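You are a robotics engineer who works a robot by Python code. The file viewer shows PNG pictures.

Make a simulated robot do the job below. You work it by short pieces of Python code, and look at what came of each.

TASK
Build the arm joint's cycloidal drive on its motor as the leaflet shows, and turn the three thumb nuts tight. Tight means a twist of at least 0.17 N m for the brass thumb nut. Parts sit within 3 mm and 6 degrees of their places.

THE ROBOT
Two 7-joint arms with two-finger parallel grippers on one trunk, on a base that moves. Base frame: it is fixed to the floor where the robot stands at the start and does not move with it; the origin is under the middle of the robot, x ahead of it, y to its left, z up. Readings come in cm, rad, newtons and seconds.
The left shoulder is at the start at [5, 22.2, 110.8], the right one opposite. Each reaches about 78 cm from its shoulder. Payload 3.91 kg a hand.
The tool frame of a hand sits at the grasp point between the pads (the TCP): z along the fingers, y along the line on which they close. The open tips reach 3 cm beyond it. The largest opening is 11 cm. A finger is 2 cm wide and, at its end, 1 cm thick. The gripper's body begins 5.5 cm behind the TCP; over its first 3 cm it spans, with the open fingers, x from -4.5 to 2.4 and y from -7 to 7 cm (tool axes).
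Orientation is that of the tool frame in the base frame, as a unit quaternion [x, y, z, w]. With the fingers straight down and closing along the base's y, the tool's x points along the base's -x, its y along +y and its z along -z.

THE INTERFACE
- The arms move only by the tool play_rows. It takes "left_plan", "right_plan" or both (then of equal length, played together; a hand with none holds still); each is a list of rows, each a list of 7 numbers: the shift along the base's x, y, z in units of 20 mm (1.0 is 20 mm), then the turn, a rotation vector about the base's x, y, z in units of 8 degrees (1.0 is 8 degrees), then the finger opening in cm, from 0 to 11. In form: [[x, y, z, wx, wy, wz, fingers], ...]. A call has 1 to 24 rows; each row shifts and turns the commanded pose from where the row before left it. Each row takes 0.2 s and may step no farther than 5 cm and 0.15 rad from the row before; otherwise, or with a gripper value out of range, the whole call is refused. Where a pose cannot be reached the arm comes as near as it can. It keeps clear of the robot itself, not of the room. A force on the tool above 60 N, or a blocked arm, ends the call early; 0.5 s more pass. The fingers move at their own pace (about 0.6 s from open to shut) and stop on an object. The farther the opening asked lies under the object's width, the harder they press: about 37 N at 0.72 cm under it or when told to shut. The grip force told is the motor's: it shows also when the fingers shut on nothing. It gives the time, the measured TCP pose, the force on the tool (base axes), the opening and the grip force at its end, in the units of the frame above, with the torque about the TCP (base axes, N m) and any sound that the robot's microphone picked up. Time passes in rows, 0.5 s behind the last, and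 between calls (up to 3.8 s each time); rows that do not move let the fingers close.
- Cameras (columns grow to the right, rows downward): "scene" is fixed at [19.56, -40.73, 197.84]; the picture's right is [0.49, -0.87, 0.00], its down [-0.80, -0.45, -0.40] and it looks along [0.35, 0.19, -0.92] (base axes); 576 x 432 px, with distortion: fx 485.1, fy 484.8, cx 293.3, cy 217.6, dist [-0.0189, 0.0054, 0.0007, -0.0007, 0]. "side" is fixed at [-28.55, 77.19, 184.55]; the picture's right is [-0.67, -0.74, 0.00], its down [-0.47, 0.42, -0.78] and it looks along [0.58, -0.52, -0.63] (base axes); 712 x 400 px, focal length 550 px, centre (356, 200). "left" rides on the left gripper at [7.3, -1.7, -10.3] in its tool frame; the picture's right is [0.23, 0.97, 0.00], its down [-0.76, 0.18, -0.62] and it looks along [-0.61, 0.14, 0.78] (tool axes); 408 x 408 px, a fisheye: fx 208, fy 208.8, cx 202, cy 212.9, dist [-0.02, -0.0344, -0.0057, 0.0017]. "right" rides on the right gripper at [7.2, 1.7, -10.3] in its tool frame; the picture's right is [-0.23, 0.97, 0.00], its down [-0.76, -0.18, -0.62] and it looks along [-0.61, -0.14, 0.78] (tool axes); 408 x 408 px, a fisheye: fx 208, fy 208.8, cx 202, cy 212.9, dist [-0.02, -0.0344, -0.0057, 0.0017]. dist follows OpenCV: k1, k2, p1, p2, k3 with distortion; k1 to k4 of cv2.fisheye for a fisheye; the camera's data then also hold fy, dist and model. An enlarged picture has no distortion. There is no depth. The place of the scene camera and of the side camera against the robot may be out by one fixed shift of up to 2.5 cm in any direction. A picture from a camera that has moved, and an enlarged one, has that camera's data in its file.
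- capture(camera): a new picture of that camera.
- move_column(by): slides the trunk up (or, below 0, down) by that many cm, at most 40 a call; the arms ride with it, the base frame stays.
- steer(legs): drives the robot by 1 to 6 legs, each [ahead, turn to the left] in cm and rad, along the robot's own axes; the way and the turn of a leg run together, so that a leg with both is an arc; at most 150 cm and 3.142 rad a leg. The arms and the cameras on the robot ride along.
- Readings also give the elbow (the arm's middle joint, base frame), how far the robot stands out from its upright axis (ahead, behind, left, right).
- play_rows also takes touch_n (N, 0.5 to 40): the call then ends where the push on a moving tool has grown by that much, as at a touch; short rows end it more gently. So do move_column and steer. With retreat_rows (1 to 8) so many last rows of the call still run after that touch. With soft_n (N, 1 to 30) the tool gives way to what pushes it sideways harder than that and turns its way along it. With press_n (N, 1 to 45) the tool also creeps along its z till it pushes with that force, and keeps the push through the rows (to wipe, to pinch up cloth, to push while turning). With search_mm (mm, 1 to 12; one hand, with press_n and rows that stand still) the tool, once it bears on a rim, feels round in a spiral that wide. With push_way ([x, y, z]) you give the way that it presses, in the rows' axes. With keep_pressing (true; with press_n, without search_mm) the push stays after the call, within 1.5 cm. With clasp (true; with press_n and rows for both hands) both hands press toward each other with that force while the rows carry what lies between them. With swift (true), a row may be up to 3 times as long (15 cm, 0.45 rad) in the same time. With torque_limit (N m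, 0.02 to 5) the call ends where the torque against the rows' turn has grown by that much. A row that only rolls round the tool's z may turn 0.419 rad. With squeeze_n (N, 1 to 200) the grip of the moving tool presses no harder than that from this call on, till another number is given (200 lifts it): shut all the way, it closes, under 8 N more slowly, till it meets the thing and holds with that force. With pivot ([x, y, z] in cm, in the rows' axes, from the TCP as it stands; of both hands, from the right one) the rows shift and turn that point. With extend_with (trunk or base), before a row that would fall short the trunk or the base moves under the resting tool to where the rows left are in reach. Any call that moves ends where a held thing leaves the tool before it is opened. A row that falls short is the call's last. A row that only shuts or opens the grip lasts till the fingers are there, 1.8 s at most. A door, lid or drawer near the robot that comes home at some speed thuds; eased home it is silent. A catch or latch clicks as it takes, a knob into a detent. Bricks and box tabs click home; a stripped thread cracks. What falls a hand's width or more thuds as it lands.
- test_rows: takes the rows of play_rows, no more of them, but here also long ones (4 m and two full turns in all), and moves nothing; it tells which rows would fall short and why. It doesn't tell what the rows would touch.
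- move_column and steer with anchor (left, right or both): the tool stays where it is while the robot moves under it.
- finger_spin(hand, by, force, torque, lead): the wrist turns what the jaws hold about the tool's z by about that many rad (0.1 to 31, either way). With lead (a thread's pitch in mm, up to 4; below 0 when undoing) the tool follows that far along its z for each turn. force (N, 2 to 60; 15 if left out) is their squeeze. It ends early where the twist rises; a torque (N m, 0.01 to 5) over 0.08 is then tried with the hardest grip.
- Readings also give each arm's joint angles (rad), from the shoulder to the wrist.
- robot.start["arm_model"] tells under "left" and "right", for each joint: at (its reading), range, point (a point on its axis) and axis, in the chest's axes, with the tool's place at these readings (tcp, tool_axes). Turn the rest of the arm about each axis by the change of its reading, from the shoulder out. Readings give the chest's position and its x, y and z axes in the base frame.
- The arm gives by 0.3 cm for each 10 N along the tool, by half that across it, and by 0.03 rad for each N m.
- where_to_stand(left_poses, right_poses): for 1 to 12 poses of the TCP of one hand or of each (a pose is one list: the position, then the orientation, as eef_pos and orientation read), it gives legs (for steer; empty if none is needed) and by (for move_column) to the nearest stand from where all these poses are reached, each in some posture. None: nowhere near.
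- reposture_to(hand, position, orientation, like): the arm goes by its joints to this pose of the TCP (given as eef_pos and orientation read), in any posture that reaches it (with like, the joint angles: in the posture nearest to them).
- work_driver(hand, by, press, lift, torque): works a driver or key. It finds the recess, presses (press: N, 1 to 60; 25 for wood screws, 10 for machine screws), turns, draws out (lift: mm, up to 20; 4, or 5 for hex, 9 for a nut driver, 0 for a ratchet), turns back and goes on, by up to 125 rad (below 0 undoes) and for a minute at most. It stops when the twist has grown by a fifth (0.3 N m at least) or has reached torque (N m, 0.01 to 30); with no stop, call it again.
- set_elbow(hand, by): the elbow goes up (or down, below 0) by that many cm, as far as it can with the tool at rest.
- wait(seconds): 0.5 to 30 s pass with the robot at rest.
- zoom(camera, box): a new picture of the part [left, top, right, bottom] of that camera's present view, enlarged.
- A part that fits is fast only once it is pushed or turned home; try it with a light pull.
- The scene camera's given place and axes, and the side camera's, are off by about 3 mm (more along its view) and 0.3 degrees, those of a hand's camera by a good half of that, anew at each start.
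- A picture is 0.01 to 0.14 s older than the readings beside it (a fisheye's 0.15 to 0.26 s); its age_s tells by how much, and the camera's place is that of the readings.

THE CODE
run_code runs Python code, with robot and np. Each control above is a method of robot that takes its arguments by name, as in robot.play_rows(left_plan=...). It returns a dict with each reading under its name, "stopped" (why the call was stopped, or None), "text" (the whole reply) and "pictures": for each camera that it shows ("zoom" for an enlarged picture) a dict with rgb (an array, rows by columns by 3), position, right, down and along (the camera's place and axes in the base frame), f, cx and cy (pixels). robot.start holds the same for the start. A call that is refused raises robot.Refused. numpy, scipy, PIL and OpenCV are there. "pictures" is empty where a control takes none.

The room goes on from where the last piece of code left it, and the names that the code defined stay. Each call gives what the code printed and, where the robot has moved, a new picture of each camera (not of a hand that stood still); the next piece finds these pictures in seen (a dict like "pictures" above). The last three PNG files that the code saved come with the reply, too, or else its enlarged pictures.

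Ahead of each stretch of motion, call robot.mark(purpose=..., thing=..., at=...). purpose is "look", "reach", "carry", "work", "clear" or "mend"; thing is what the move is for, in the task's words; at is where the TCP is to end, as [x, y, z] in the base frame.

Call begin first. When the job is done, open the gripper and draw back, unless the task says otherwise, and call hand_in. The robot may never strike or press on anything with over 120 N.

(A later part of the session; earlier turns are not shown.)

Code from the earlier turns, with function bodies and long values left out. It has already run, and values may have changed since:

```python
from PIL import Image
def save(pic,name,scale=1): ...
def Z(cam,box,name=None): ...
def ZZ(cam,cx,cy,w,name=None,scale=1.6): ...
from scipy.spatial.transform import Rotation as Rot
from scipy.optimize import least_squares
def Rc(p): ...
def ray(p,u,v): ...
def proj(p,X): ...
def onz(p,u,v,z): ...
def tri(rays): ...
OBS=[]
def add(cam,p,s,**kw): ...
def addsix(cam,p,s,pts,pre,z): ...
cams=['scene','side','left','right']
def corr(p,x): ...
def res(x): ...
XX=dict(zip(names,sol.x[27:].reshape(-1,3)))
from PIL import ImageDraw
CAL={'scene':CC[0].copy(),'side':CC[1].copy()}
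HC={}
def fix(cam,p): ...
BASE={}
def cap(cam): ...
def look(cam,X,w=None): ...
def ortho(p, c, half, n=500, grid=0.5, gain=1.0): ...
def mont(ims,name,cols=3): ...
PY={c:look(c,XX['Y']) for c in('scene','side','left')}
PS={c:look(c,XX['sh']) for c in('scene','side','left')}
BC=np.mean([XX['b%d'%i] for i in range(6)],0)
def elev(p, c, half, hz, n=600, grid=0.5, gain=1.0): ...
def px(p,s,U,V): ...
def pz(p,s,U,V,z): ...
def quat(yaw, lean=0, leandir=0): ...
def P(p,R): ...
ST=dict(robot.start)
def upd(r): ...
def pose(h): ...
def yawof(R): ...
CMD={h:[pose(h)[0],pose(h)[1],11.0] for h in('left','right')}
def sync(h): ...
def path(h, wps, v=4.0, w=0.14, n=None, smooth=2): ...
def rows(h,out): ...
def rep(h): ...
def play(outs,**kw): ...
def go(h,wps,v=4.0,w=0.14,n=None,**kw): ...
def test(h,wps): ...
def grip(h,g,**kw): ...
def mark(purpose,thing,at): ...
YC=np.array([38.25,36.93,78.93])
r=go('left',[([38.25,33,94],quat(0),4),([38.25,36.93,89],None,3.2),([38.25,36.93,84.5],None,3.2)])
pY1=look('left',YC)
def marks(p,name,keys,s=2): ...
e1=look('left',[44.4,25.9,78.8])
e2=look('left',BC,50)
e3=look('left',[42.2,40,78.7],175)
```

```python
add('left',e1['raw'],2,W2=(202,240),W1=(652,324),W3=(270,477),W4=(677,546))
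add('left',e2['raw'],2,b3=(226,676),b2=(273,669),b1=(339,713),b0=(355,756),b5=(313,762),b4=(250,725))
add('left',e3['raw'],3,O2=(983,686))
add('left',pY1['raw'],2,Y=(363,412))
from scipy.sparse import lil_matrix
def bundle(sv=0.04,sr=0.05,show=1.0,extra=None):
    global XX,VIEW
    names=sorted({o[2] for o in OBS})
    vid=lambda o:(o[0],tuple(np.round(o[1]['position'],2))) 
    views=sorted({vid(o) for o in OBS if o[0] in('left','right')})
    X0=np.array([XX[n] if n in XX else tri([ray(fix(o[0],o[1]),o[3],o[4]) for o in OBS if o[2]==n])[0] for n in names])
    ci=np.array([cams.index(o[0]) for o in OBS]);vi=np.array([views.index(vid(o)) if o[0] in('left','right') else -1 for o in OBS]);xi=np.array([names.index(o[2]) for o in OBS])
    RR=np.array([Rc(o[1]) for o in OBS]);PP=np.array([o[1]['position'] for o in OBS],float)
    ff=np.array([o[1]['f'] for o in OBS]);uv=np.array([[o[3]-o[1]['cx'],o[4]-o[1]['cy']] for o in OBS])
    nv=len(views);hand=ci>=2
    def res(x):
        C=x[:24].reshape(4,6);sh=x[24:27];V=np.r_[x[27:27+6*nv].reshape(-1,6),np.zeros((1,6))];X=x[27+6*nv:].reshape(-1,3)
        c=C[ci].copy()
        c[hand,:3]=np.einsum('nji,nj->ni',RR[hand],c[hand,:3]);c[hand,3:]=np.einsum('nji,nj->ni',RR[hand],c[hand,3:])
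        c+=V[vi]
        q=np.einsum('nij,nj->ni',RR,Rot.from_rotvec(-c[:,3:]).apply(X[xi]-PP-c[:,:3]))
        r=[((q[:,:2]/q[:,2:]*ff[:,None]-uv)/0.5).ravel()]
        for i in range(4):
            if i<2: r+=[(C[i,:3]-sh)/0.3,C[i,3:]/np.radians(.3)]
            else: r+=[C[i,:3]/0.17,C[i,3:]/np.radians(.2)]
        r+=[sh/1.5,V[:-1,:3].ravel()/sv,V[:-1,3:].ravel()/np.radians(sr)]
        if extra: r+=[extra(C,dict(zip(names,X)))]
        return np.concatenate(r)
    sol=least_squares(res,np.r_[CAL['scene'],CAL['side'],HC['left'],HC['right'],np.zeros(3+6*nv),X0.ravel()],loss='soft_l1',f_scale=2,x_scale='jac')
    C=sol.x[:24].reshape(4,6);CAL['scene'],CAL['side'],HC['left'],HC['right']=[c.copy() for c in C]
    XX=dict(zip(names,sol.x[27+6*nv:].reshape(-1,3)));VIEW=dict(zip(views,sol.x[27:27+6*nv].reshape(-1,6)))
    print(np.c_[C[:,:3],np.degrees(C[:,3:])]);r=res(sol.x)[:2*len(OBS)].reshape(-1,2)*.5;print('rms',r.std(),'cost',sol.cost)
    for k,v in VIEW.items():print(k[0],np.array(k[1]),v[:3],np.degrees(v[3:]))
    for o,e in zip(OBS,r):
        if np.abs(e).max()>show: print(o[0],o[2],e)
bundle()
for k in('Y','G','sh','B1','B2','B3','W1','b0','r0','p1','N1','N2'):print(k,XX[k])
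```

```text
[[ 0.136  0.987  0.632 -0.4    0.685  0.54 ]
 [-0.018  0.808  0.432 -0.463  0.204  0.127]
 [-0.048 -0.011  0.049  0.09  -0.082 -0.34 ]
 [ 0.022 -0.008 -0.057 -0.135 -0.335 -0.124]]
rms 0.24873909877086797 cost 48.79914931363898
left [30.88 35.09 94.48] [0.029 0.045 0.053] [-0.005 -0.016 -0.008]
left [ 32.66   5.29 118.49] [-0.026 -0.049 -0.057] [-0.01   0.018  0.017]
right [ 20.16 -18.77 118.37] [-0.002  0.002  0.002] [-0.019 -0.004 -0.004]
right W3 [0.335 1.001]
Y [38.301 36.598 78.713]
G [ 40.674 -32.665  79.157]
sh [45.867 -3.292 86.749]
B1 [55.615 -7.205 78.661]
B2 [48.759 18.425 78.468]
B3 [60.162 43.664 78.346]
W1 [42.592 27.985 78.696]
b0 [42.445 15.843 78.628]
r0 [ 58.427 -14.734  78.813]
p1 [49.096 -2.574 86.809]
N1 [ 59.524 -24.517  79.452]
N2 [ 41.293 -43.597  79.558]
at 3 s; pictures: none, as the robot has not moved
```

```python
GROUPS=[['Y','G'],['B1','B2','B3'],['N1','N2'],['r%d'%i for i in range(6)]+['b%d'%i for i in range(6)],['p%d'%i for i in range(1,8)],['A','B','C'],['T1','T2','T3'],['W1','W2','W3','W4'],['L1','L2','L3']]
def level(C,X):
    r=[]
    for g in GROUPS:
        z=np.array([X[k][2] for k in g]);r+=list((z-z.mean())/0.015)
    return np.array(r)
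bundle(extra=level)
for k in('Y','G','sh','B1','B2','B3','W1','b0','r0','p1','N1','N2'):print(k,XX[k])
bundle(sv=0.15,sr=0.2,extra=level)
for k in('Y','G','sh','B1','B2','B3','W1','b0','r0','p1','N1','N2'):print(k,XX[k])
def fk(h,q,chest):
    m=robot.start['arm_model'][h];p=np.array(m['tcp'],float);R=Rot.from_matrix(np.array(m['tool_axes']).T);pts=[np.array(a,float) for a in m['point']]
    T=Rot.identity();t=np.zeros(3);J=[];TT=[]
    for i in range(7):
        a=np.array(m['axis'][i]);a/=np.linalg.norm(a);J.append(T.apply(pts[i])+t+chest)
        Ri=Rot.from_rotvec(a*(q[i]-m['at'][i]));t=T.apply(pts[i]-Ri.apply(pts[i]))+t;T=T*Ri;TT.append((T,t+chest))
    return T.apply(p)+t+chest,T*R,np.array(J),TT
print(fk('left',ST['left_joint angles'],np.array(ST['chest position']))[0],ST['left_eef_pos'])
```

```text
[[ 0.149  0.622  0.533 -0.166  0.692  0.559]
 [ 0.044  0.454  0.627 -0.216  0.19   0.118]
 [-0.019  0.029 -0.004  0.018  0.119 -0.201]
 [-0.001 -0.04   0.002 -0.046 -0.151  0.017]]
rms 0.26707389837497697 cost 58.84488886773362
left [30.88 35.09 94.48] [0.029 0.086 0.128] [ 0.003 -0.021 -0.008]
left [ 32.66   5.29 118.49] [-0.027 -0.088 -0.121] [-0.005  0.022  0.022]
right [ 20.16 -18.77 118.37] [-0.002  0.    -0.001] [-0.007 -0.001 -0.006]
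left p1 [-0.102 -1.025]
scene B3 [0.16  1.028]
right W3 [0.321 1.045]
Y [38.276 36.737 78.912]
G [ 40.703 -32.541  78.917]
sh [45.874 -3.161 86.699]
B1 [55.642 -7.033 78.56 ]
B2 [48.741 18.591 78.559]
B3 [60.127 43.803 78.559]
W1 [42.576 28.139 78.829]
b0 [42.434 16.008 78.709]
r0 [ 58.44  -14.577  78.711]
p1 [49.106 -2.443 86.756]
N1 [ 59.548 -24.37   79.291]
N2 [ 41.32  -43.472  79.292]
[[-0.081  0.516  0.483 -0.108  0.606  0.454]
 [-0.039  0.464  0.794 -0.128  0.128  0.044]
 [-0.014  0.047  0.007 -0.005  0.034 -0.062]
 [-0.011 -0.052 -0.001 -0.044 -0.092  0.065]]
rms 0.25525503239968655 cost 44.88062743152201
left [30.88 35.09 94.48] [0.112 0.146 0.157] [-0.052  0.044 -0.016]
left [ 32.66   5.29 118.49] [-0.073 -0.151 -0.132] [ 0.042 -0.052  0.087]
right [ 20.16 -18.77 118.37] [-0.033 -0.001 -0.025] [-0.039 -0.035 -0.11 ]
right W3 [0.269 1.042]
Y [38.387 36.778 78.897]
G [ 40.666 -32.558  78.899]
sh [45.884 -3.196 86.703]
B1 [55.658 -7.078 78.571]
B2 [48.81  18.573 78.57 ]
B3 [60.272 43.803 78.572]
W1 [42.667 28.15  78.822]
b0 [42.492 15.996 78.708]
r0 [ 58.45  -14.626  78.709]
p1 [49.121 -2.483 86.762]
N1 [ 59.553 -24.429  79.261]
N2 [ 41.267 -43.492  79.258]
[38.12  36.769 84.17 ] [38.11, 36.82, 84.06]
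at 3 s; pictures: none, as the robot has not moved
```

```python
r=upd(robot.wait(seconds=0.5));rep('left');rep('right')
pY2=look('left',YC);print(pY2['raw']['position'],pY2['cx'],pY2['cy'],pY1['cx'],pY1['cy'])
mont([ortho(fix('left',pY1['raw']),YC,1.3,500),ortho(pY2,YC,1.3,500)],'b.png')
```

```text
left t=3.6 pos [38.01 36.89 84.28] err [-0.24 -0.04 -0.22] yaw -0.1 rerr [-0.11 -0.11 -0.11] F [-0.5, -0.1, -0.1] M [0.01, 0.05, 0.01] w 3.17 0.1 
   q [1.555, 1.333, -1.826, 1.909, -1.665, 1.314, -2.555] elb [13.7, 50.77, 110.67] chest [-0.03, -0.05, 111.31]
right t=3.6 pos [ 27.36 -20.36 107.99] err [0. 0. 0.] yaw -0.0 rerr [0. 0. 0.] F [0.5, 0.3, -1.0] M [0.01, 0.0, -0.01] w 10.99 0.1 
   q [1.667, 0.97, -0.991, 2.306, -1.052, 2.0, -1.674] elb [22.97, -45.74, 113.84] chest [-0.03, -0.05, 111.31]
[30.91 35.13 94.56] 196.1 479.0 188.6 473.1
at 4 s; pictures: scene, side, b.png
```

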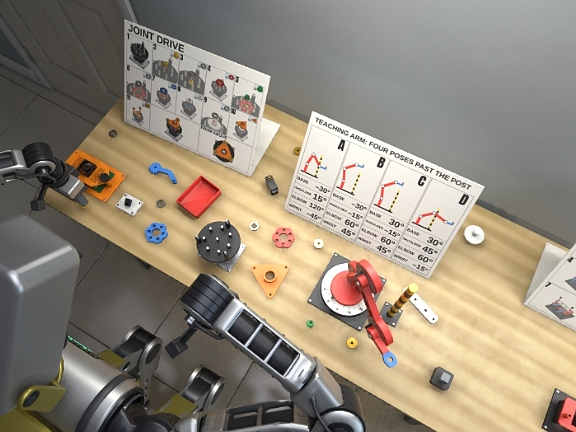

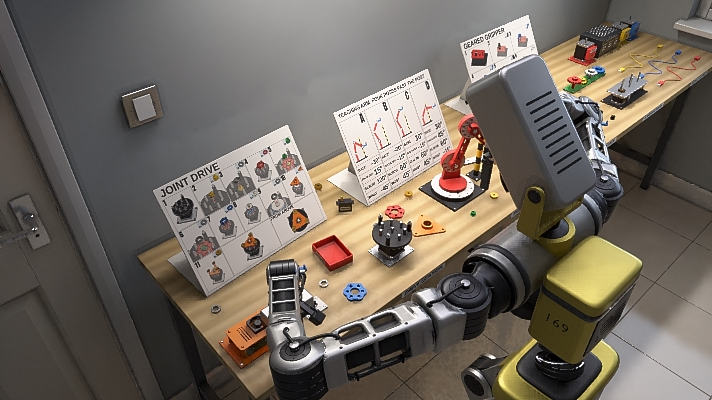

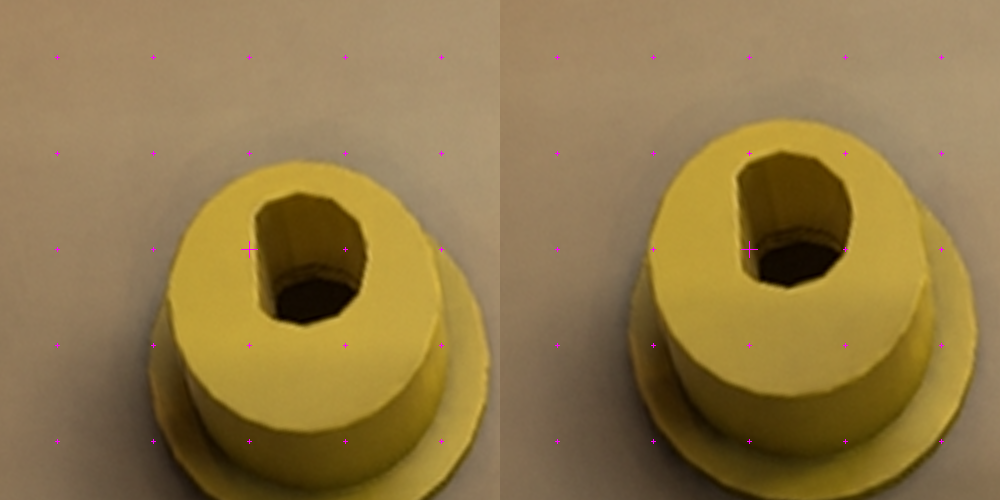

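```python
def ycent(p):
    im=np.asarray(p['rgb']).astype(float);m=(im[...,2]<0.5*im[...,1])&(im[...,0]>140)
    from scipy import ndimage as ni
    l,n=ni.label(m);k=np.argmax(np.bincount(l.ravel())[1:])+1;m=ni.binary_fill_holes(l==k);v,u=np.nonzero(m)
    return (u.mean()-p['cx'])/p['f'],(v.mean()-p['cy'])/p['f'],m.sum()/p['f']**2
for p in(pY1,pY2,look('left',YC),look('left',YC)):print(np.array(ycent(p))*1000,p['raw']['position'],p['raw']['right'],p['raw']['along'],p['f'])
import pprint;pprint.pprint(list(pY2['raw']['along'])+list(pY1['raw']['along']))
```

```text
[-52.093 -73.678   5.948] [30.88 35.09 94.48] [-0.226  0.974 -0.002] [ 0.607  0.139 -0.783] 1159.6
[ -11.11  -240.306    6.304] [30.91 35.13 94.56] [-0.226  0.974 -0.   ] [ 0.607  0.141 -0.782] 1155.2
[ -11.13  -240.338    6.308] [30.91 35.13 94.56] [-0.226  0.974 -0.   ] [ 0.607  0.141 -0.782] 1155.2
[ -11.085 -240.234    6.29 ] [30.91 35.13 94.56] [-0.226  0.974 -0.   ] [ 0.607  0.141 -0.782] 1155.2
[np.float64(0.6066),
 np.float64(0.1407),
 np.float64(-0.7825),
 np.float64(0.607),
 np.float64(0.1386),
 np.float64(-0.7826)]
at 4 s; pictures: 096_zoom.png, 098_zoom.png
```

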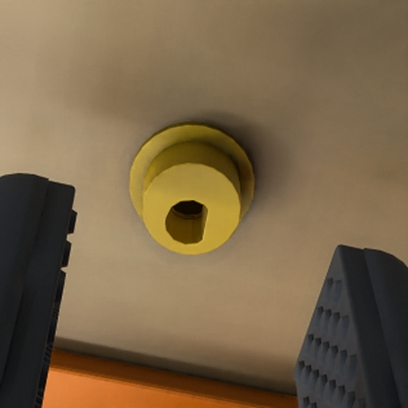

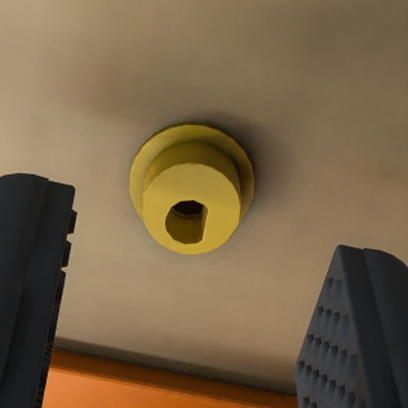

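```python
def gam(p,name,s=2,g=1.8):
    im=(255*(np.asarray(p['rgb'])/255.)**(1/g)).astype(np.uint8);im=Image.fromarray(im);im.resize((int(im.width*s),int(im.height*s)),Image.LANCZOS).save(name)
t1=ZZ('left',200,188,76);gam(t1,'a.png',3)
print(t1['f'],t1['cx'],t1['cy'])
```

```text
1066.2 214.9 338.1
at 4 s; pictures: a.png
```

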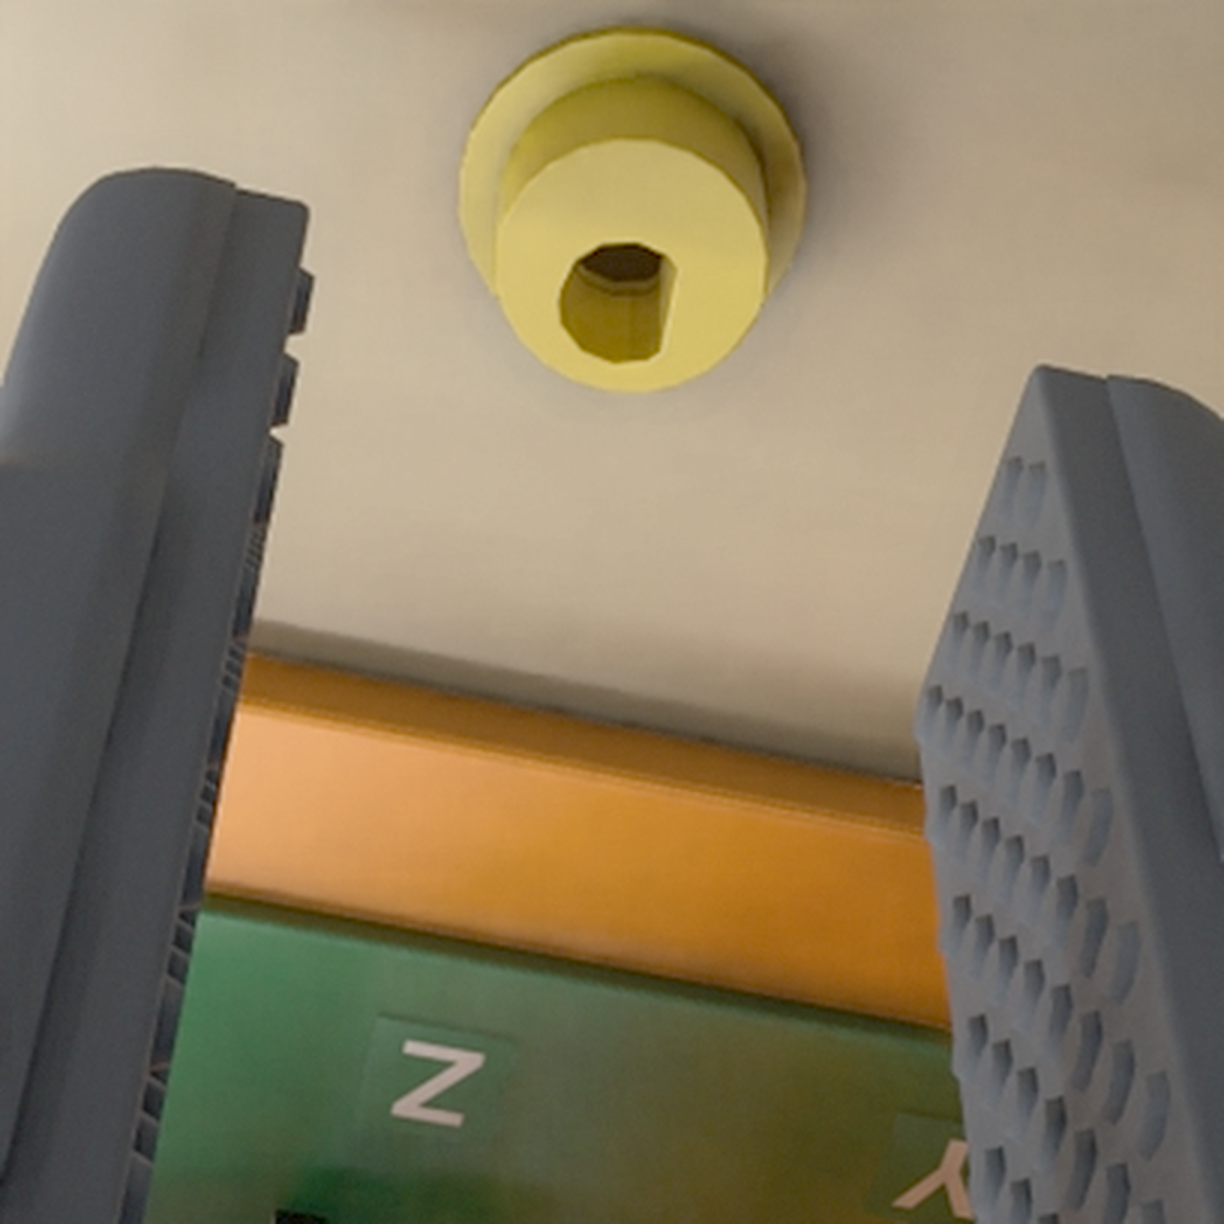

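```python
def nomcam(h):
    s=-1 if h=='left' else 1
    pos=np.array([7.25,s*1.69,-10.3]);al=np.array([-0.607,-s*0.1412,0.7821]);al/=np.linalg.norm(al)
    rt=np.array([-s*0.2266,0.974,0]);rt-=al*(rt@al);rt/=np.linalg.norm(rt)
    return dict(position=pos,right=rt,down=np.cross(al,rt),along=al)
TC={h:nomcam(h) for h in('left','right')}
def tcam(h,p):
    q=dict(p.get('raw',p));q.update(TC[h]);return q
tt=tcam('left',t1)
for nm,(U,V) in dict(nL=(309,204),nR=(1037,364),fR=(916,722),oR=(1108,376),oL=(235,188)).items(): print(nm,pz(tt,3,U,V,3.0))
for z in(5.2,5.35,5.5):
    pts=np.array([pz(tt,3,U,V,z) for U,V in[(496,265),(767,262),(632,139),(632,392)]]);print(z,pts.mean(0),np.linalg.norm(pts[0]-pts[1]))
print(fk('left',ST['left_joint angles'],np.array(ST['chest position']))[0],ST['left_eef_pos'])
```

```text
nL [ 1.059 -1.779  3.   ]
nR [1.044 1.591 3.   ]
fR [-0.959  1.595  3.   ]
oR [1.06  1.927 3.   ]
oL [ 1.059 -2.109  3.   ]
5.2 [ 0.075 -0.096  5.2  ] 1.4144323500577514
5.35 [ 0.006 -0.081  5.35 ] 1.4281204050583103
5.5 [-0.064 -0.065  5.5  ] 1.4418084600588696
[38.14  36.788 84.257] [38.01, 36.89, 84.28]
at 4 s; pictures: none, as the robot has not moved
```

```python
TC['left']['position']=TC['left']['position']+[-0.045,0.094,0]
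def rel(h,d,dyaw=0,g=None,n=None,hold=2,v=2.0,**kw):
    R=Rot.from_euler('z',dyaw,degrees=True)*CMD[h][1]
    o=path(h,[(CMD[h][0]+np.array(d,float),R,g)],v=v,n=n)
    return play({h:o+[o[-1]]*hold},**kw)
r=rel('left',[-0.03,0,-2.95],g=2.6,n=4)
t2=ZZ('left',200,205,68);gam(t2,'a.png',2.5,1.3)
```

```text
left t=4.8 pos [38.3  36.79 81.28] err [ 0.08 -0.14 -0.27] yaw -0.0 rerr [-0.11  0.    0.  ] F [-0.1, 0.4, 0.3] M [0.01, -0.02, -0.01] w 2.59 0.1 
   q [1.491, 1.304, -1.85, 1.873, -1.7, 1.237, -2.55] elb [14.57, 50.4, 109.82] chest [-0.03, -0.05, 111.31]
stopped: None ["left joints allow a turn about the tool's z of: [0.349, -5.411]"]
at 5 s; pictures: scene, left, side, a.png
```

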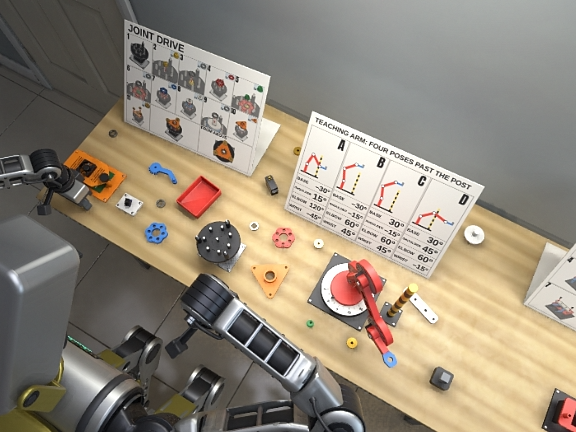

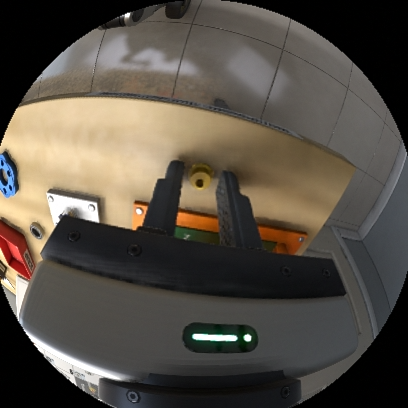

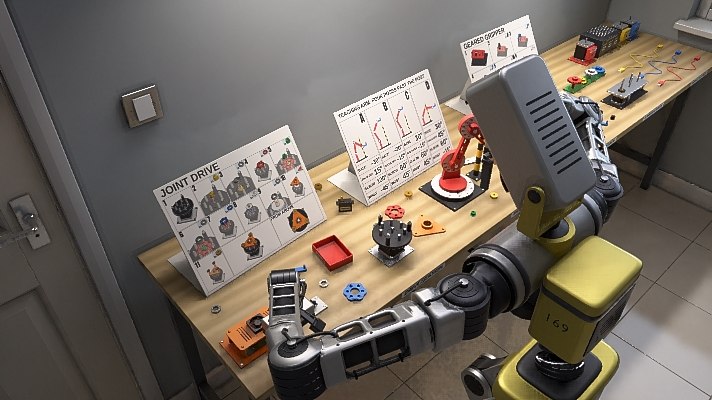

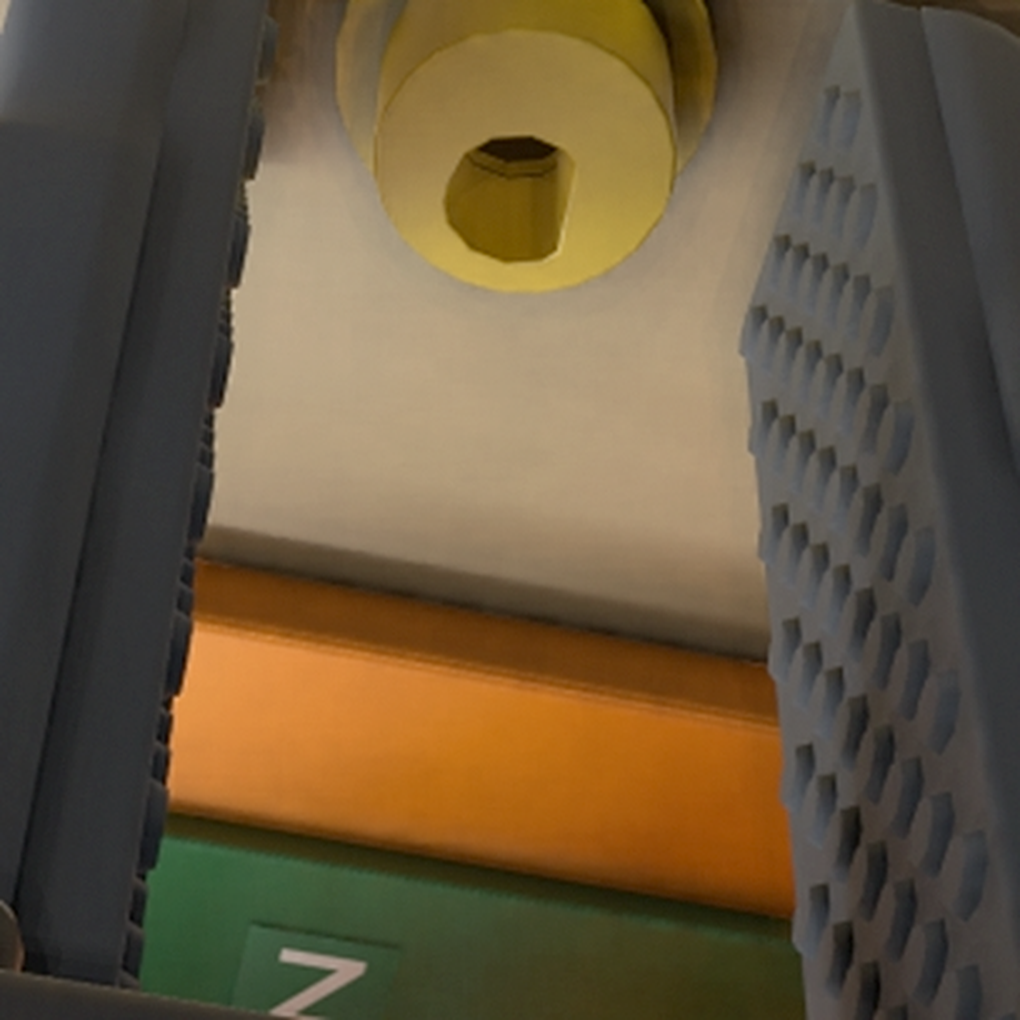

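```python
from scipy import ndimage as ni
def samp(p,X):
    uv=proj(p,X.reshape(-1,3));im=np.asarray(p['rgb']).astype(float)
    return np.stack([ni.map_coordinates(im[...,k],[uv[:,1],uv[:,0]],order=1,mode='nearest') for k in range(3)],-1).reshape(X.shape[:-1]+(3,))
def circ(p,c,r,band=0.1,arc=(0,360),it=3,fixr=False,sign=0,n=120,ret=False):
    c=np.array(c,float);a=np.radians(np.linspace(arc[0],arc[1],n,endpoint=False));e=np.c_[np.cos(a),np.sin(a),0*a]
    for k in range(it):
        t=r+np.linspace(-band,band,61);I=samp(p,c+e[:,None,:]*t[None,:,None])
        I=ni.gaussian_filter1d(I,1,axis=0);G=ni.gaussian_filter1d(I,0.012/(t[1]-t[0]),axis=1,order=1)
        G=np.linalg.norm(G,axis=2) if sign==0 else sign*G.sum(2)
        j=G.argmax(1);ok=(j>0)&(j<60);w=G.max(1);ok&=w>0.15*np.median(w)
        Q=(c+e*t[j][:,None])[ok,:2]
        f=lambda x:np.linalg.norm(Q-x[:2],axis=1)-(r if fixr else x[2])
        s=least_squares(f,[c[0],c[1],r],loss='cauchy',f_scale=0.01);c[:2]=s.x[:2]
        if not fixr:r=s.x[2]
        band=max(band*0.65,0.04)
    inl=(np.abs(f(s.x))<0.02).sum()/n
    return (c,round(float(r),4),round(float(inl),2))
t2=ZZ('left',200,182,68)
for z in(5.2,5.35,5.5):
    print(z,circ(tcam('left',t1),[0-(z-5.35)*.46,0,z],0.715),circ(tcam('left',t2),[0-(z-5.35)*.57,0,z-2.95],0.715,0.15))
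print(circ(fix('side',PY['side']['raw']),[38.15,36.8,78.9],0.715,0.2),circ(fix('scene',PY['scene']['raw']),[38.15,36.8,78.9],0.715,0.2))
def otool(h,p,c,half,n=500,**k):
    # tool-frame view; picture: up = tool +x, left = tool +y (seen mirrored from the camera)
    return ortho(tcam(h,p),c,half,n,**k)
mont([otool('left',t2,[0,0,2.4],1.3)],'a.png')
```

```text
5.2 (array([ 0.014, -0.01 ,  5.2  ]), 0.707, 1.0) (array([ 0.174, -0.053,  2.25 ]), 0.701, 1.0)
5.35 (array([-0.056,  0.006,  5.35 ]), 0.7138, 1.0) (array([ 0.089, -0.034,  2.4  ]), 0.7094, 1.0)
5.5 (array([-0.125,  0.021,  5.5  ]), 0.7207, 1.0) (array([ 0.005, -0.016,  2.55 ]), 0.7177, 0.99)
(array([38.161, 36.823, 78.9  ]), 0.7087, 1.0) (array([38.159, 36.751, 78.9  ]), 0.716, 1.0)
at 5 s; pictures: a.png
```

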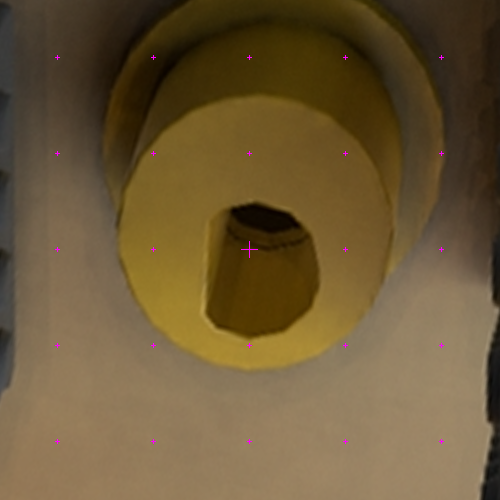

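```python
r=grip('left',0,squeeze_n=20)
t3=ZZ('left',200,182,68)
print(circ(tcam('left',t3),[0.05,0,2.45],0.712,0.15))
mont([otool('left',t3,[0,0,2.45],1.3,gain=1.4)],'a.png')
```

```text
left t=6.0 pos [38.28 36.79 81.28] err [ 0.06 -0.14 -0.27] yaw -0.0 rerr [-0.11  0.    0.  ] F [0.5, 0.0, 0.5] M [0.0, 0.02, 0.01] w 1.33 17.8 
   q [1.491, 1.304, -1.85, 1.873, -1.7, 1.237, -2.548] elb [14.57, 50.4, 109.82] chest [-0.03, -0.05, 111.31]
stopped: None ["left joints allow a turn about the tool's z of: [0.349, -5.411]"]
(array([ 0.006, -0.01 ,  2.45 ]), 0.7184, 0.79)
at 6 s; pictures: scene, left, side, a.png
```

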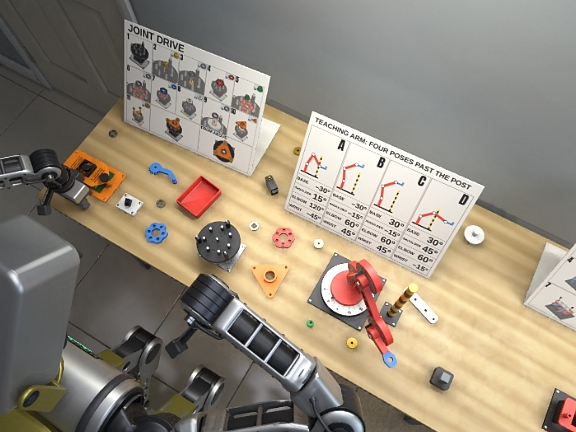

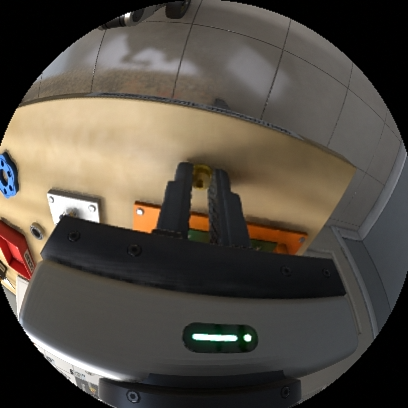

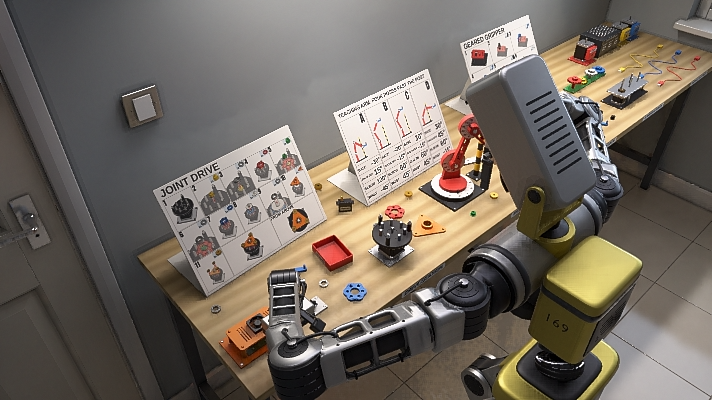

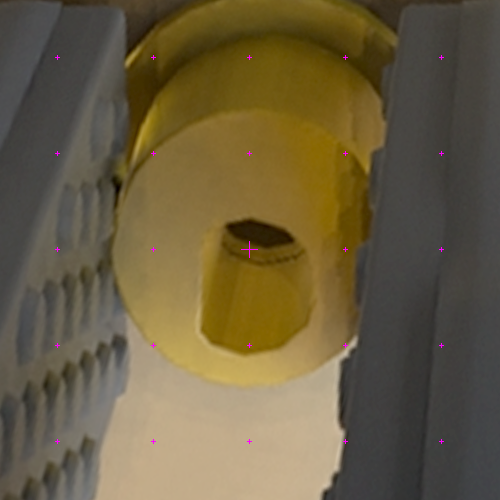

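```python
def goh(h,wps,hold=3,v=4.0,w=0.14,**kw):
    o=path(h,wps,v,w);return play({h:o+[o[-1]]*hold},**kw)
mark('carry','yellow cam',[45.9,-3.35,88.2])
r=goh('left',[([38.22,36.5,88],None,None),([39.5,28,94],quat(15),None),([45.6,0,95.5],quat(80),None),([45.95,-3.25,92.9],quat(86.5),None)])
MC=np.mean([XX['p%d'%i] for i in range(1,8)],0);print(MC)
m1=look('left',MC,150);marks(m1,'a.png',['p%d'%i for i in range(1,8)]+['A','B','C','sh'],3)
```

```text
left t=9.9 pos [45.79 -3.12 93.04] err [-0.16  0.13  0.14] yaw 86.3 rerr [-0.24  0.09 -0.23] F [-1.1, 0.3, 0.0] M [0.0, 0.05, 0.01] w 1.33 18.2 
   q [1.682, 0.108, -1.696, 1.365, -1.438, 1.48, -0.393] elb [34.7, 23.58, 114.11] chest [0.09, -0.06, 111.2]
stopped: None ["left joints allow a turn about the tool's z of: [2.618, -3.84]"]
[45.905 -3.212 86.758]
at 10 s; pictures: scene, left, side, a.png
```

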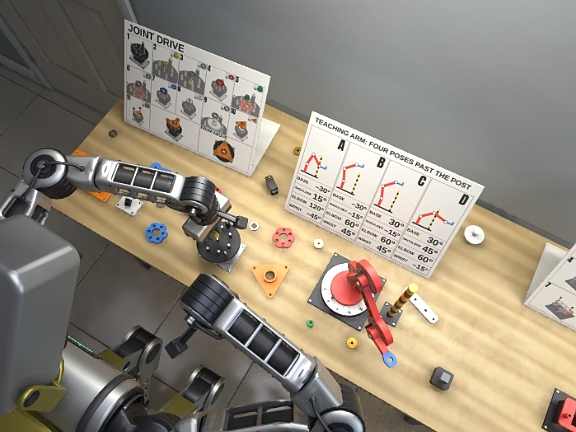

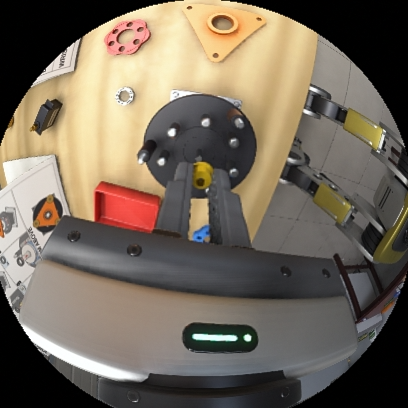

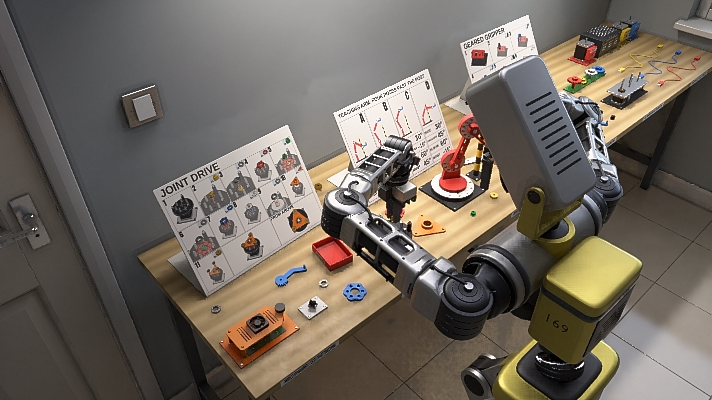

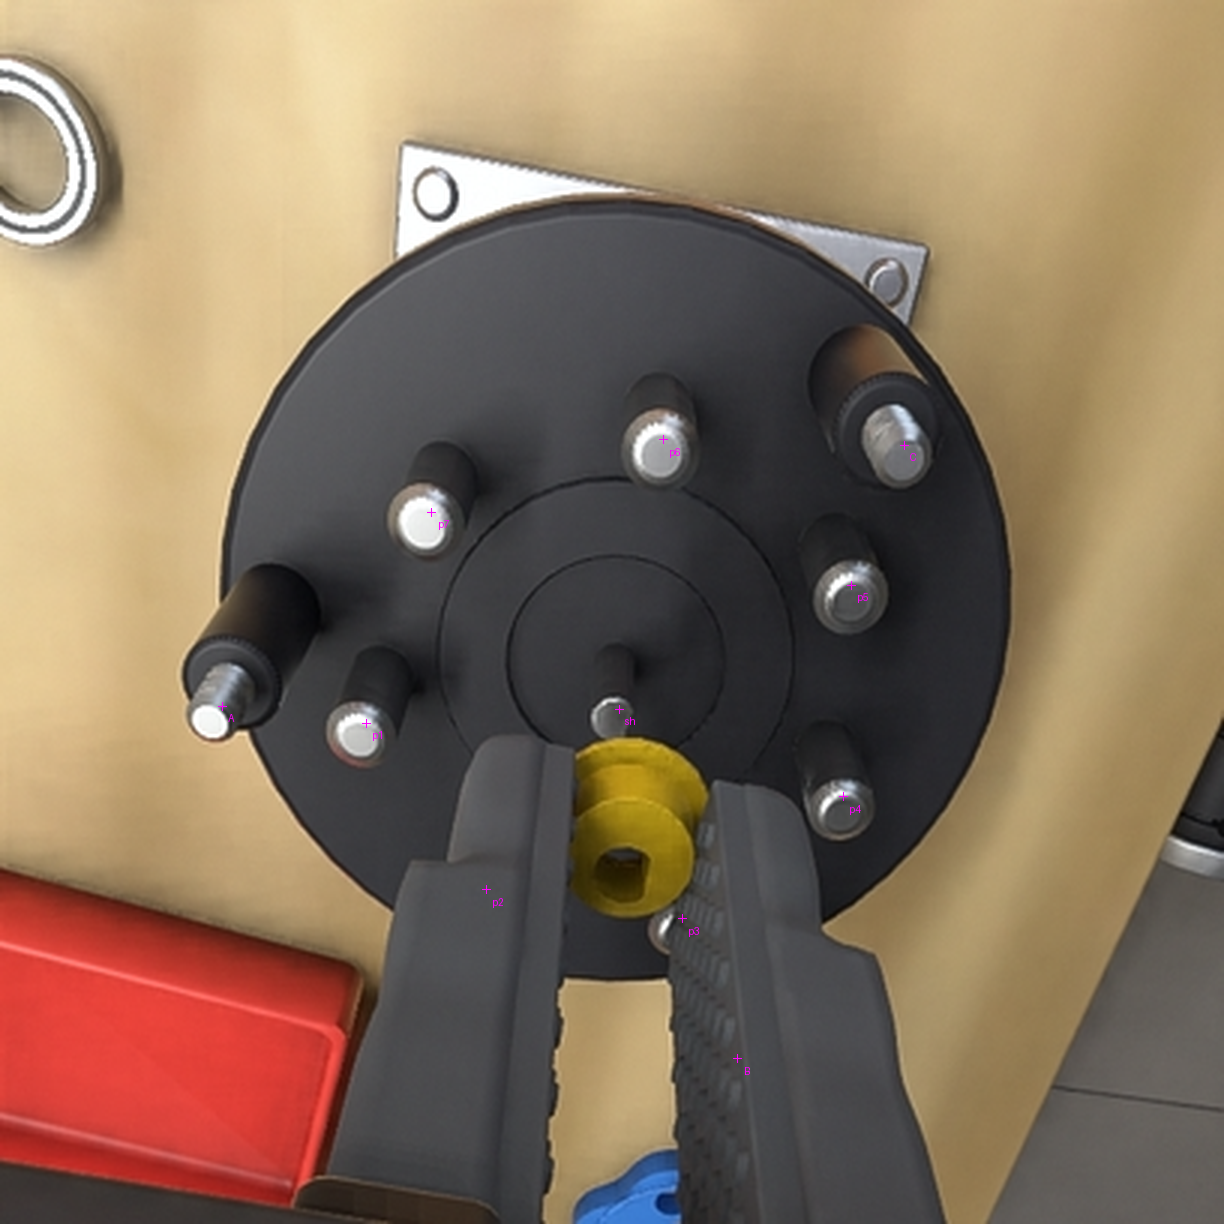

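```python
ZP=86.76;M0=np.array([45.905,-3.21,ZP])
def pol(r,a,z=0): return np.array([r*np.cos(np.radians(a)),r*np.sin(np.radians(a)),z])
MOD={'p%d'%(k+1):(M0+pol(3.3,270+(k+2)*360/7),0.27) for k in range(7)}
MOD.update({k:(M0+pol(4.7,a,1.72),0.22) for k,a in zip('ABC',(0,120,240))})
def zoomat(cam,X,cp=None,w=68):
    u,v=proj(cp or fix(cam,BASE[cam]),X)[0];l=min(max(u-w/2,0),408-w);t=min(max(v-w/2,0),408-w)
    return Z(cam,[l,t,l+w,t+w])
def withpose(p,cp):
    q=dict(p);q.update({k:cp[k] for k in('position','right','down','along')});return q
def drawc(im,c0,half,c,r,col=(0,255,0)):
    n=im.width;d=ImageDraw.Draw(im)
    for a in np.linspace(0,2*np.pi,36,endpoint=False):
        x=c[0]+r*np.cos(a);y=c[1]+r*np.sin(a);U=(c0[1]-y+half)/(2*half)*n-.5;V=(c0[0]-x+half)/(2*half)*n-.5;d.ellipse([U-1,V-1,U+1,V+1],fill=col)
    return im
def pnp(cp,obs,srot=0.3):
    # obs: (X, raw picture, u, v)
    def f(x):
        q=corr(cp,x);r=[proj(withpose(p,q),X)[0]-[u,v] for X,p,u,v in obs]
        return np.r_[np.ravel(r)/0.5,x[3:]/np.radians(srot),x[:3]/1.0]
    s=least_squares(f,np.zeros(6),loss='soft_l1',f_scale=1.5,x_scale=[1,1,1,.05,.05,.05])
    return corr(cp,s.x),s.x,f(s.x)[:2*len(obs)].reshape(-1,2)*.5
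cap('left');cp=fix('left',BASE['left'])
man=dict(p6=(660,456),p7=(423,526),p1=(358,738),p5=(850,600),p4=(840,813),A=(209,720),C=(904,464))
cp,x,e=pnp(cp,[(MOD[k][0],m1['raw'],(U+.5)/3-.5,(V+.5)/3-.5) for k,(U,V) in man.items()]);print(x[:3],np.degrees(x[3:]),e.T)
ims=[];PZ={}
for k in man:
    X,r=MOD[k];p=zoomat('left',X,cp);PZ[k]=p;q=withpose(p,cp);c,rr,inl=circ(q,X,r,0.06);print(k,c-X,rr,inl)
    ims.append(drawc(ortho(q,X,0.7,300,grid=0),X,0.7,c,rr))
p=zoomat('left',M0,cp);q=withpose(p,cp);ims.append(ortho(q,M0,0.7,300,grid=.3,gain=1.5))
mont(ims,'a.png',4)
```

```text
[ 0.02  -0.132 -0.295] [0.158 0.081 0.351] [[ 0.04   0.519  0.192 -0.011 -0.12  -0.181 -0.325]
 [-0.325  0.066 -0.281  0.449  0.218  0.528 -0.565]]
p6 [ 0.035 -0.043  0.   ] 0.2812 0.85
p7 [ 0.007 -0.034  0.   ] 0.2865 0.88
p1 [-0.015 -0.024  0.   ] 0.2895 0.87
p5 [0.025 0.025 0.   ] 0.2706 0.69
p4 [0.003 0.026 0.   ] 0.2753 0.83
A [-0.016  0.007  0.   ] 0.1991 1.0
C [-0.004 -0.023  0.   ] 0.1978 0.96
at 10 s; pictures: a.png
```

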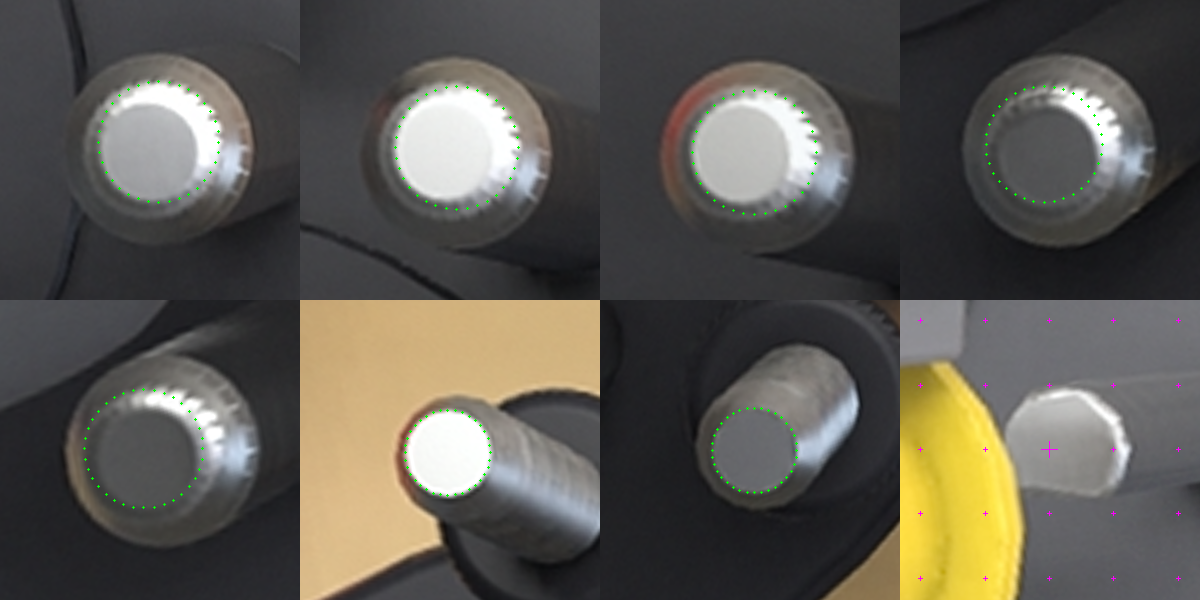

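```python
for k in MOD:
    MOD[k]=(MOD[k][0],0.225 if k[0]=='p' else 0.2)
def tfit(q,X,r,rng=0.1,step=0.01):
    # template search: circle of fixed radius with the most even radial edge
    a=np.linspace(0,2*np.pi,48,endpoint=False);e=np.c_[np.cos(a),np.sin(a),0*a]
    c=np.array(X,float)
    for rg,st in((rng,step),(step*1.5,step/4)):
        g=np.arange(-rg,rg+1e-9,st);D=np.array([[i,j,0] for i in g for j in g])
        I=[np.log(samp(q,c+D[:,None,:]+e[None]*(r+d)).mean(2)+10) for d in(-0.03,-0.012,0.012)]
        s=np.sqrt(np.abs(I[2]-I[1])+1e-3).mean(1)-0.7*np.sqrt(np.abs(I[1]-I[0])+1e-3).mean(1)
        c=c+D[s.argmax()]
    return c,s.max()
ims=[];obs=[]
for k in man:
    X,r=MOD[k];p=PZ[k];q=withpose(p,cp);c,s=tfit(q,X,r);print(k,c-X,round(s,2));obs.append((X,p,*proj(q,c)[0]))
    ims.append(drawc(ortho(q,X,0.5,300,grid=0),X,0.5,c,r))
cp,x,e=pnp(cp,obs);print(x[:3],np.degrees(x[3:]),e.T)
psh=zoomat('left',M0+[0,0,-1.2],cp,90);q=withpose(psh,cp)
for z in(-1.8,-1.9,-2.0):
    print(z,circ(q,M0+[0,0,z],1.5,0.12,arc=(150,390)),circ(q,M0+[0,0,z],2.5,0.12,arc=(170,370)))
    for c in('scene','side'): print('   ',c,circ(fix(c,PS[c]['raw']),M0+[0,0,z],1.5,0.12),circ(fix(c,PS[c]['raw']),M0+[0,0,z],2.5,0.12))
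ims.append(ortho(q,M0+[0,0,-.07],0.5,300,grid=.3,gain=1.5))
mont(ims,'a.png',4)
print(cp['position'],BASE['left']['position'])
```

```text
p6 [-0.01   0.005  0.   ] 0.37
p7 [0.    0.035 0.   ] 0.29
p1 [-0.02   0.042  0.   ] 0.35
p5 [-0.03   0.015  0.   ] 0.33
p4 [-0.045  0.012  0.   ] 0.32
A [-0.018  0.007  0.   ] 0.62
C [-0.002 -0.023  0.   ] 0.42
[-0.057  0.14   0.024] [-0.519 -0.171 -0.258] [[ 0.002  0.897  0.15  -0.245 -0.196 -0.364  0.046]
 [ 0.147 -0.734 -0.222 -0.848  0.316  0.947  0.237]]
-1.8 (array([45.916, -3.291, 84.96 ]), 1.526, 0.89) (array([45.914, -3.286, 84.96 ]), 2.4411, 0.89)
    scene (array([45.849, -3.215, 84.96 ]), 1.5389, 1.0) (array([45.85 , -3.211, 84.96 ]), 2.4417, 0.93)
    side (array([45.823, -3.16 , 84.96 ]), 1.5282, 0.71) (array([45.833, -3.173, 84.96 ]), 2.4435, 0.67)
-1.9 (array([45.91 , -3.252, 84.86 ]), 1.5345, 0.89) (array([45.909, -3.247, 84.86 ]), 2.4545, 0.89)
    scene (array([45.872, -3.182, 84.86 ]), 1.5401, 1.0) (array([45.873, -3.179, 84.86 ]), 2.4438, 0.93)
    side (array([45.899, -3.243, 84.86 ]), 1.5272, 0.73) (array([45.908, -3.207, 84.86 ]), 2.4803, 0.63)
-2.0 (array([45.905, -3.214, 84.76 ]), 1.5428, 0.89) (array([45.904, -3.208, 84.76 ]), 2.4678, 0.89)
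    scene (array([45.896, -3.15 , 84.76 ]), 1.5414, 1.0) (array([45.896, -3.146, 84.76 ]), 2.4459, 0.93)
    side (array([45.876, -3.211, 84.76 ]), 1.5222, 0.63) (array([45.94 , -3.262, 84.76 ]), 2.5264, 0.56)
[ 46.89  -10.319 103.193] [ 46.92 -10.37 103.44]
at 10 s; pictures: a.png
```

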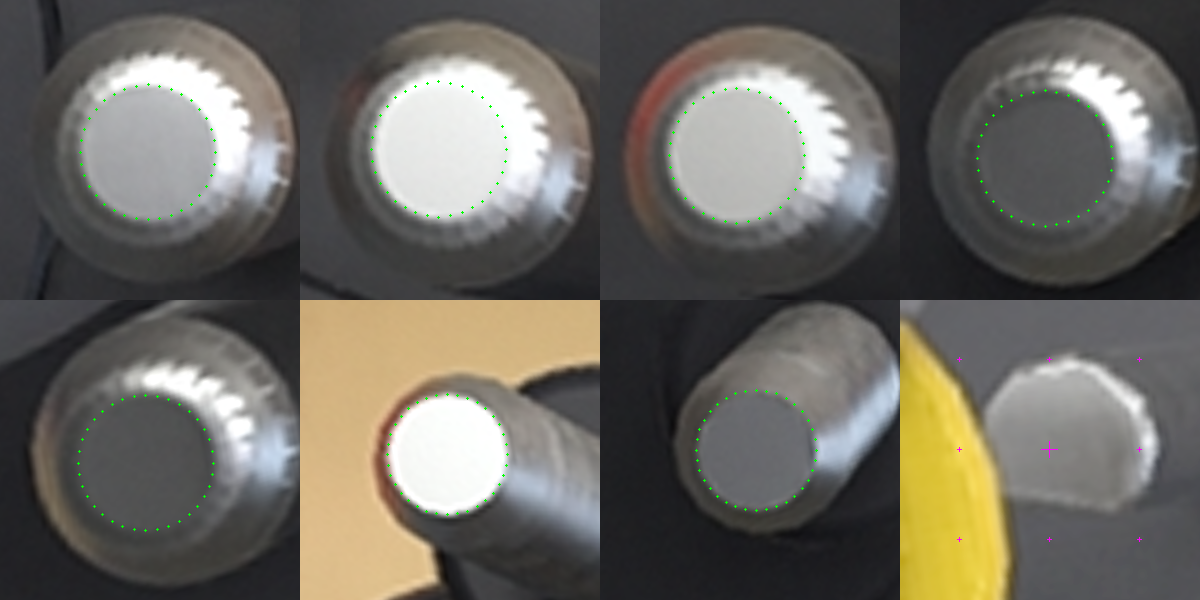

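```python
for dz in(1.55,1.6,1.65,1.72):
  for Rs in (4.66,4.7,4.74):
    o2=[((M0+pol(Rs,{'A':0,'C':240}[k],dz)) if k in 'AC' else o[0],)+o[1:] for k,o in zip(man,obs)]
    c2,x,e=pnp(fix('left',BASE['left']),o2,0.4);q=withpose(psh,c2)
    print(dz,Rs,round(e.std(),3),x[:3],np.degrees(x[3:]),circ(q,M0+[0,0,-2],1.54,0.12,arc=(150,390)))
```

```text
1.55 4.66 1.085 [ 0.147 -0.112 -0.459] [0.191 0.558 0.17 ] (array([45.881, -3.205, 84.76 ]), 1.5331, 0.9)
1.55 4.7 0.488 [ 0.049 -0.268 -0.487] [0.701 0.236 0.093] (array([45.892, -3.188, 84.76 ]), 1.5361, 0.9)
1.55 4.74 0.562 [-0.029 -0.406 -0.473] [ 1.092 -0.013 -0.011] (array([45.904, -3.176, 84.76 ]), 1.5415, 0.9)
1.6 4.66 0.94 [ 0.093 -0.045 -0.407] [-0.06   0.366  0.161] (array([45.887, -3.21 , 84.76 ]), 1.5348, 0.9)
1.6 4.7 0.324 [ 0.014 -0.181 -0.421] [0.366 0.112 0.084] (array([45.896, -3.196, 84.76 ]), 1.5384, 0.9)
1.6 4.74 0.543 [-0.058 -0.314 -0.409] [ 0.749 -0.121 -0.005] (array([45.907, -3.185, 84.76 ]), 1.5432, 0.9)
1.65 4.66 0.83 [ 0.046  0.031 -0.357] [-0.34   0.199  0.167] (array([45.891, -3.217, 84.76 ]), 1.536, 0.9)
1.65 4.7 0.289 [-0.018 -0.096 -0.355] [ 0.039 -0.008  0.082] (array([45.901, -3.204, 84.76 ]), 1.5402, 0.9)
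1.65 4.74 0.633 [-0.092 -0.225 -0.347] [ 0.414 -0.246  0.002] (array([45.911, -3.194, 84.76 ]), 1.5447, 0.9)
1.72 4.66 0.787 [-0.003  0.159 -0.281] [-0.806  0.019  0.177] (array([45.897, -3.229, 84.76 ]), 1.5374, 0.89)
1.72 4.7 0.485 [-0.049  0.02  -0.265] [-0.408 -0.127  0.082] (array([45.907, -3.216, 84.76 ]), 1.5428, 0.89)
1.72 4.74 0.864 [-0.144 -0.12  -0.266] [ 0.014 -0.436 -0.004] (array([45.919, -3.203, 84.76 ]), 1.5472, 0.89)
at 10 s; pictures: none, as the robot has not moved
```

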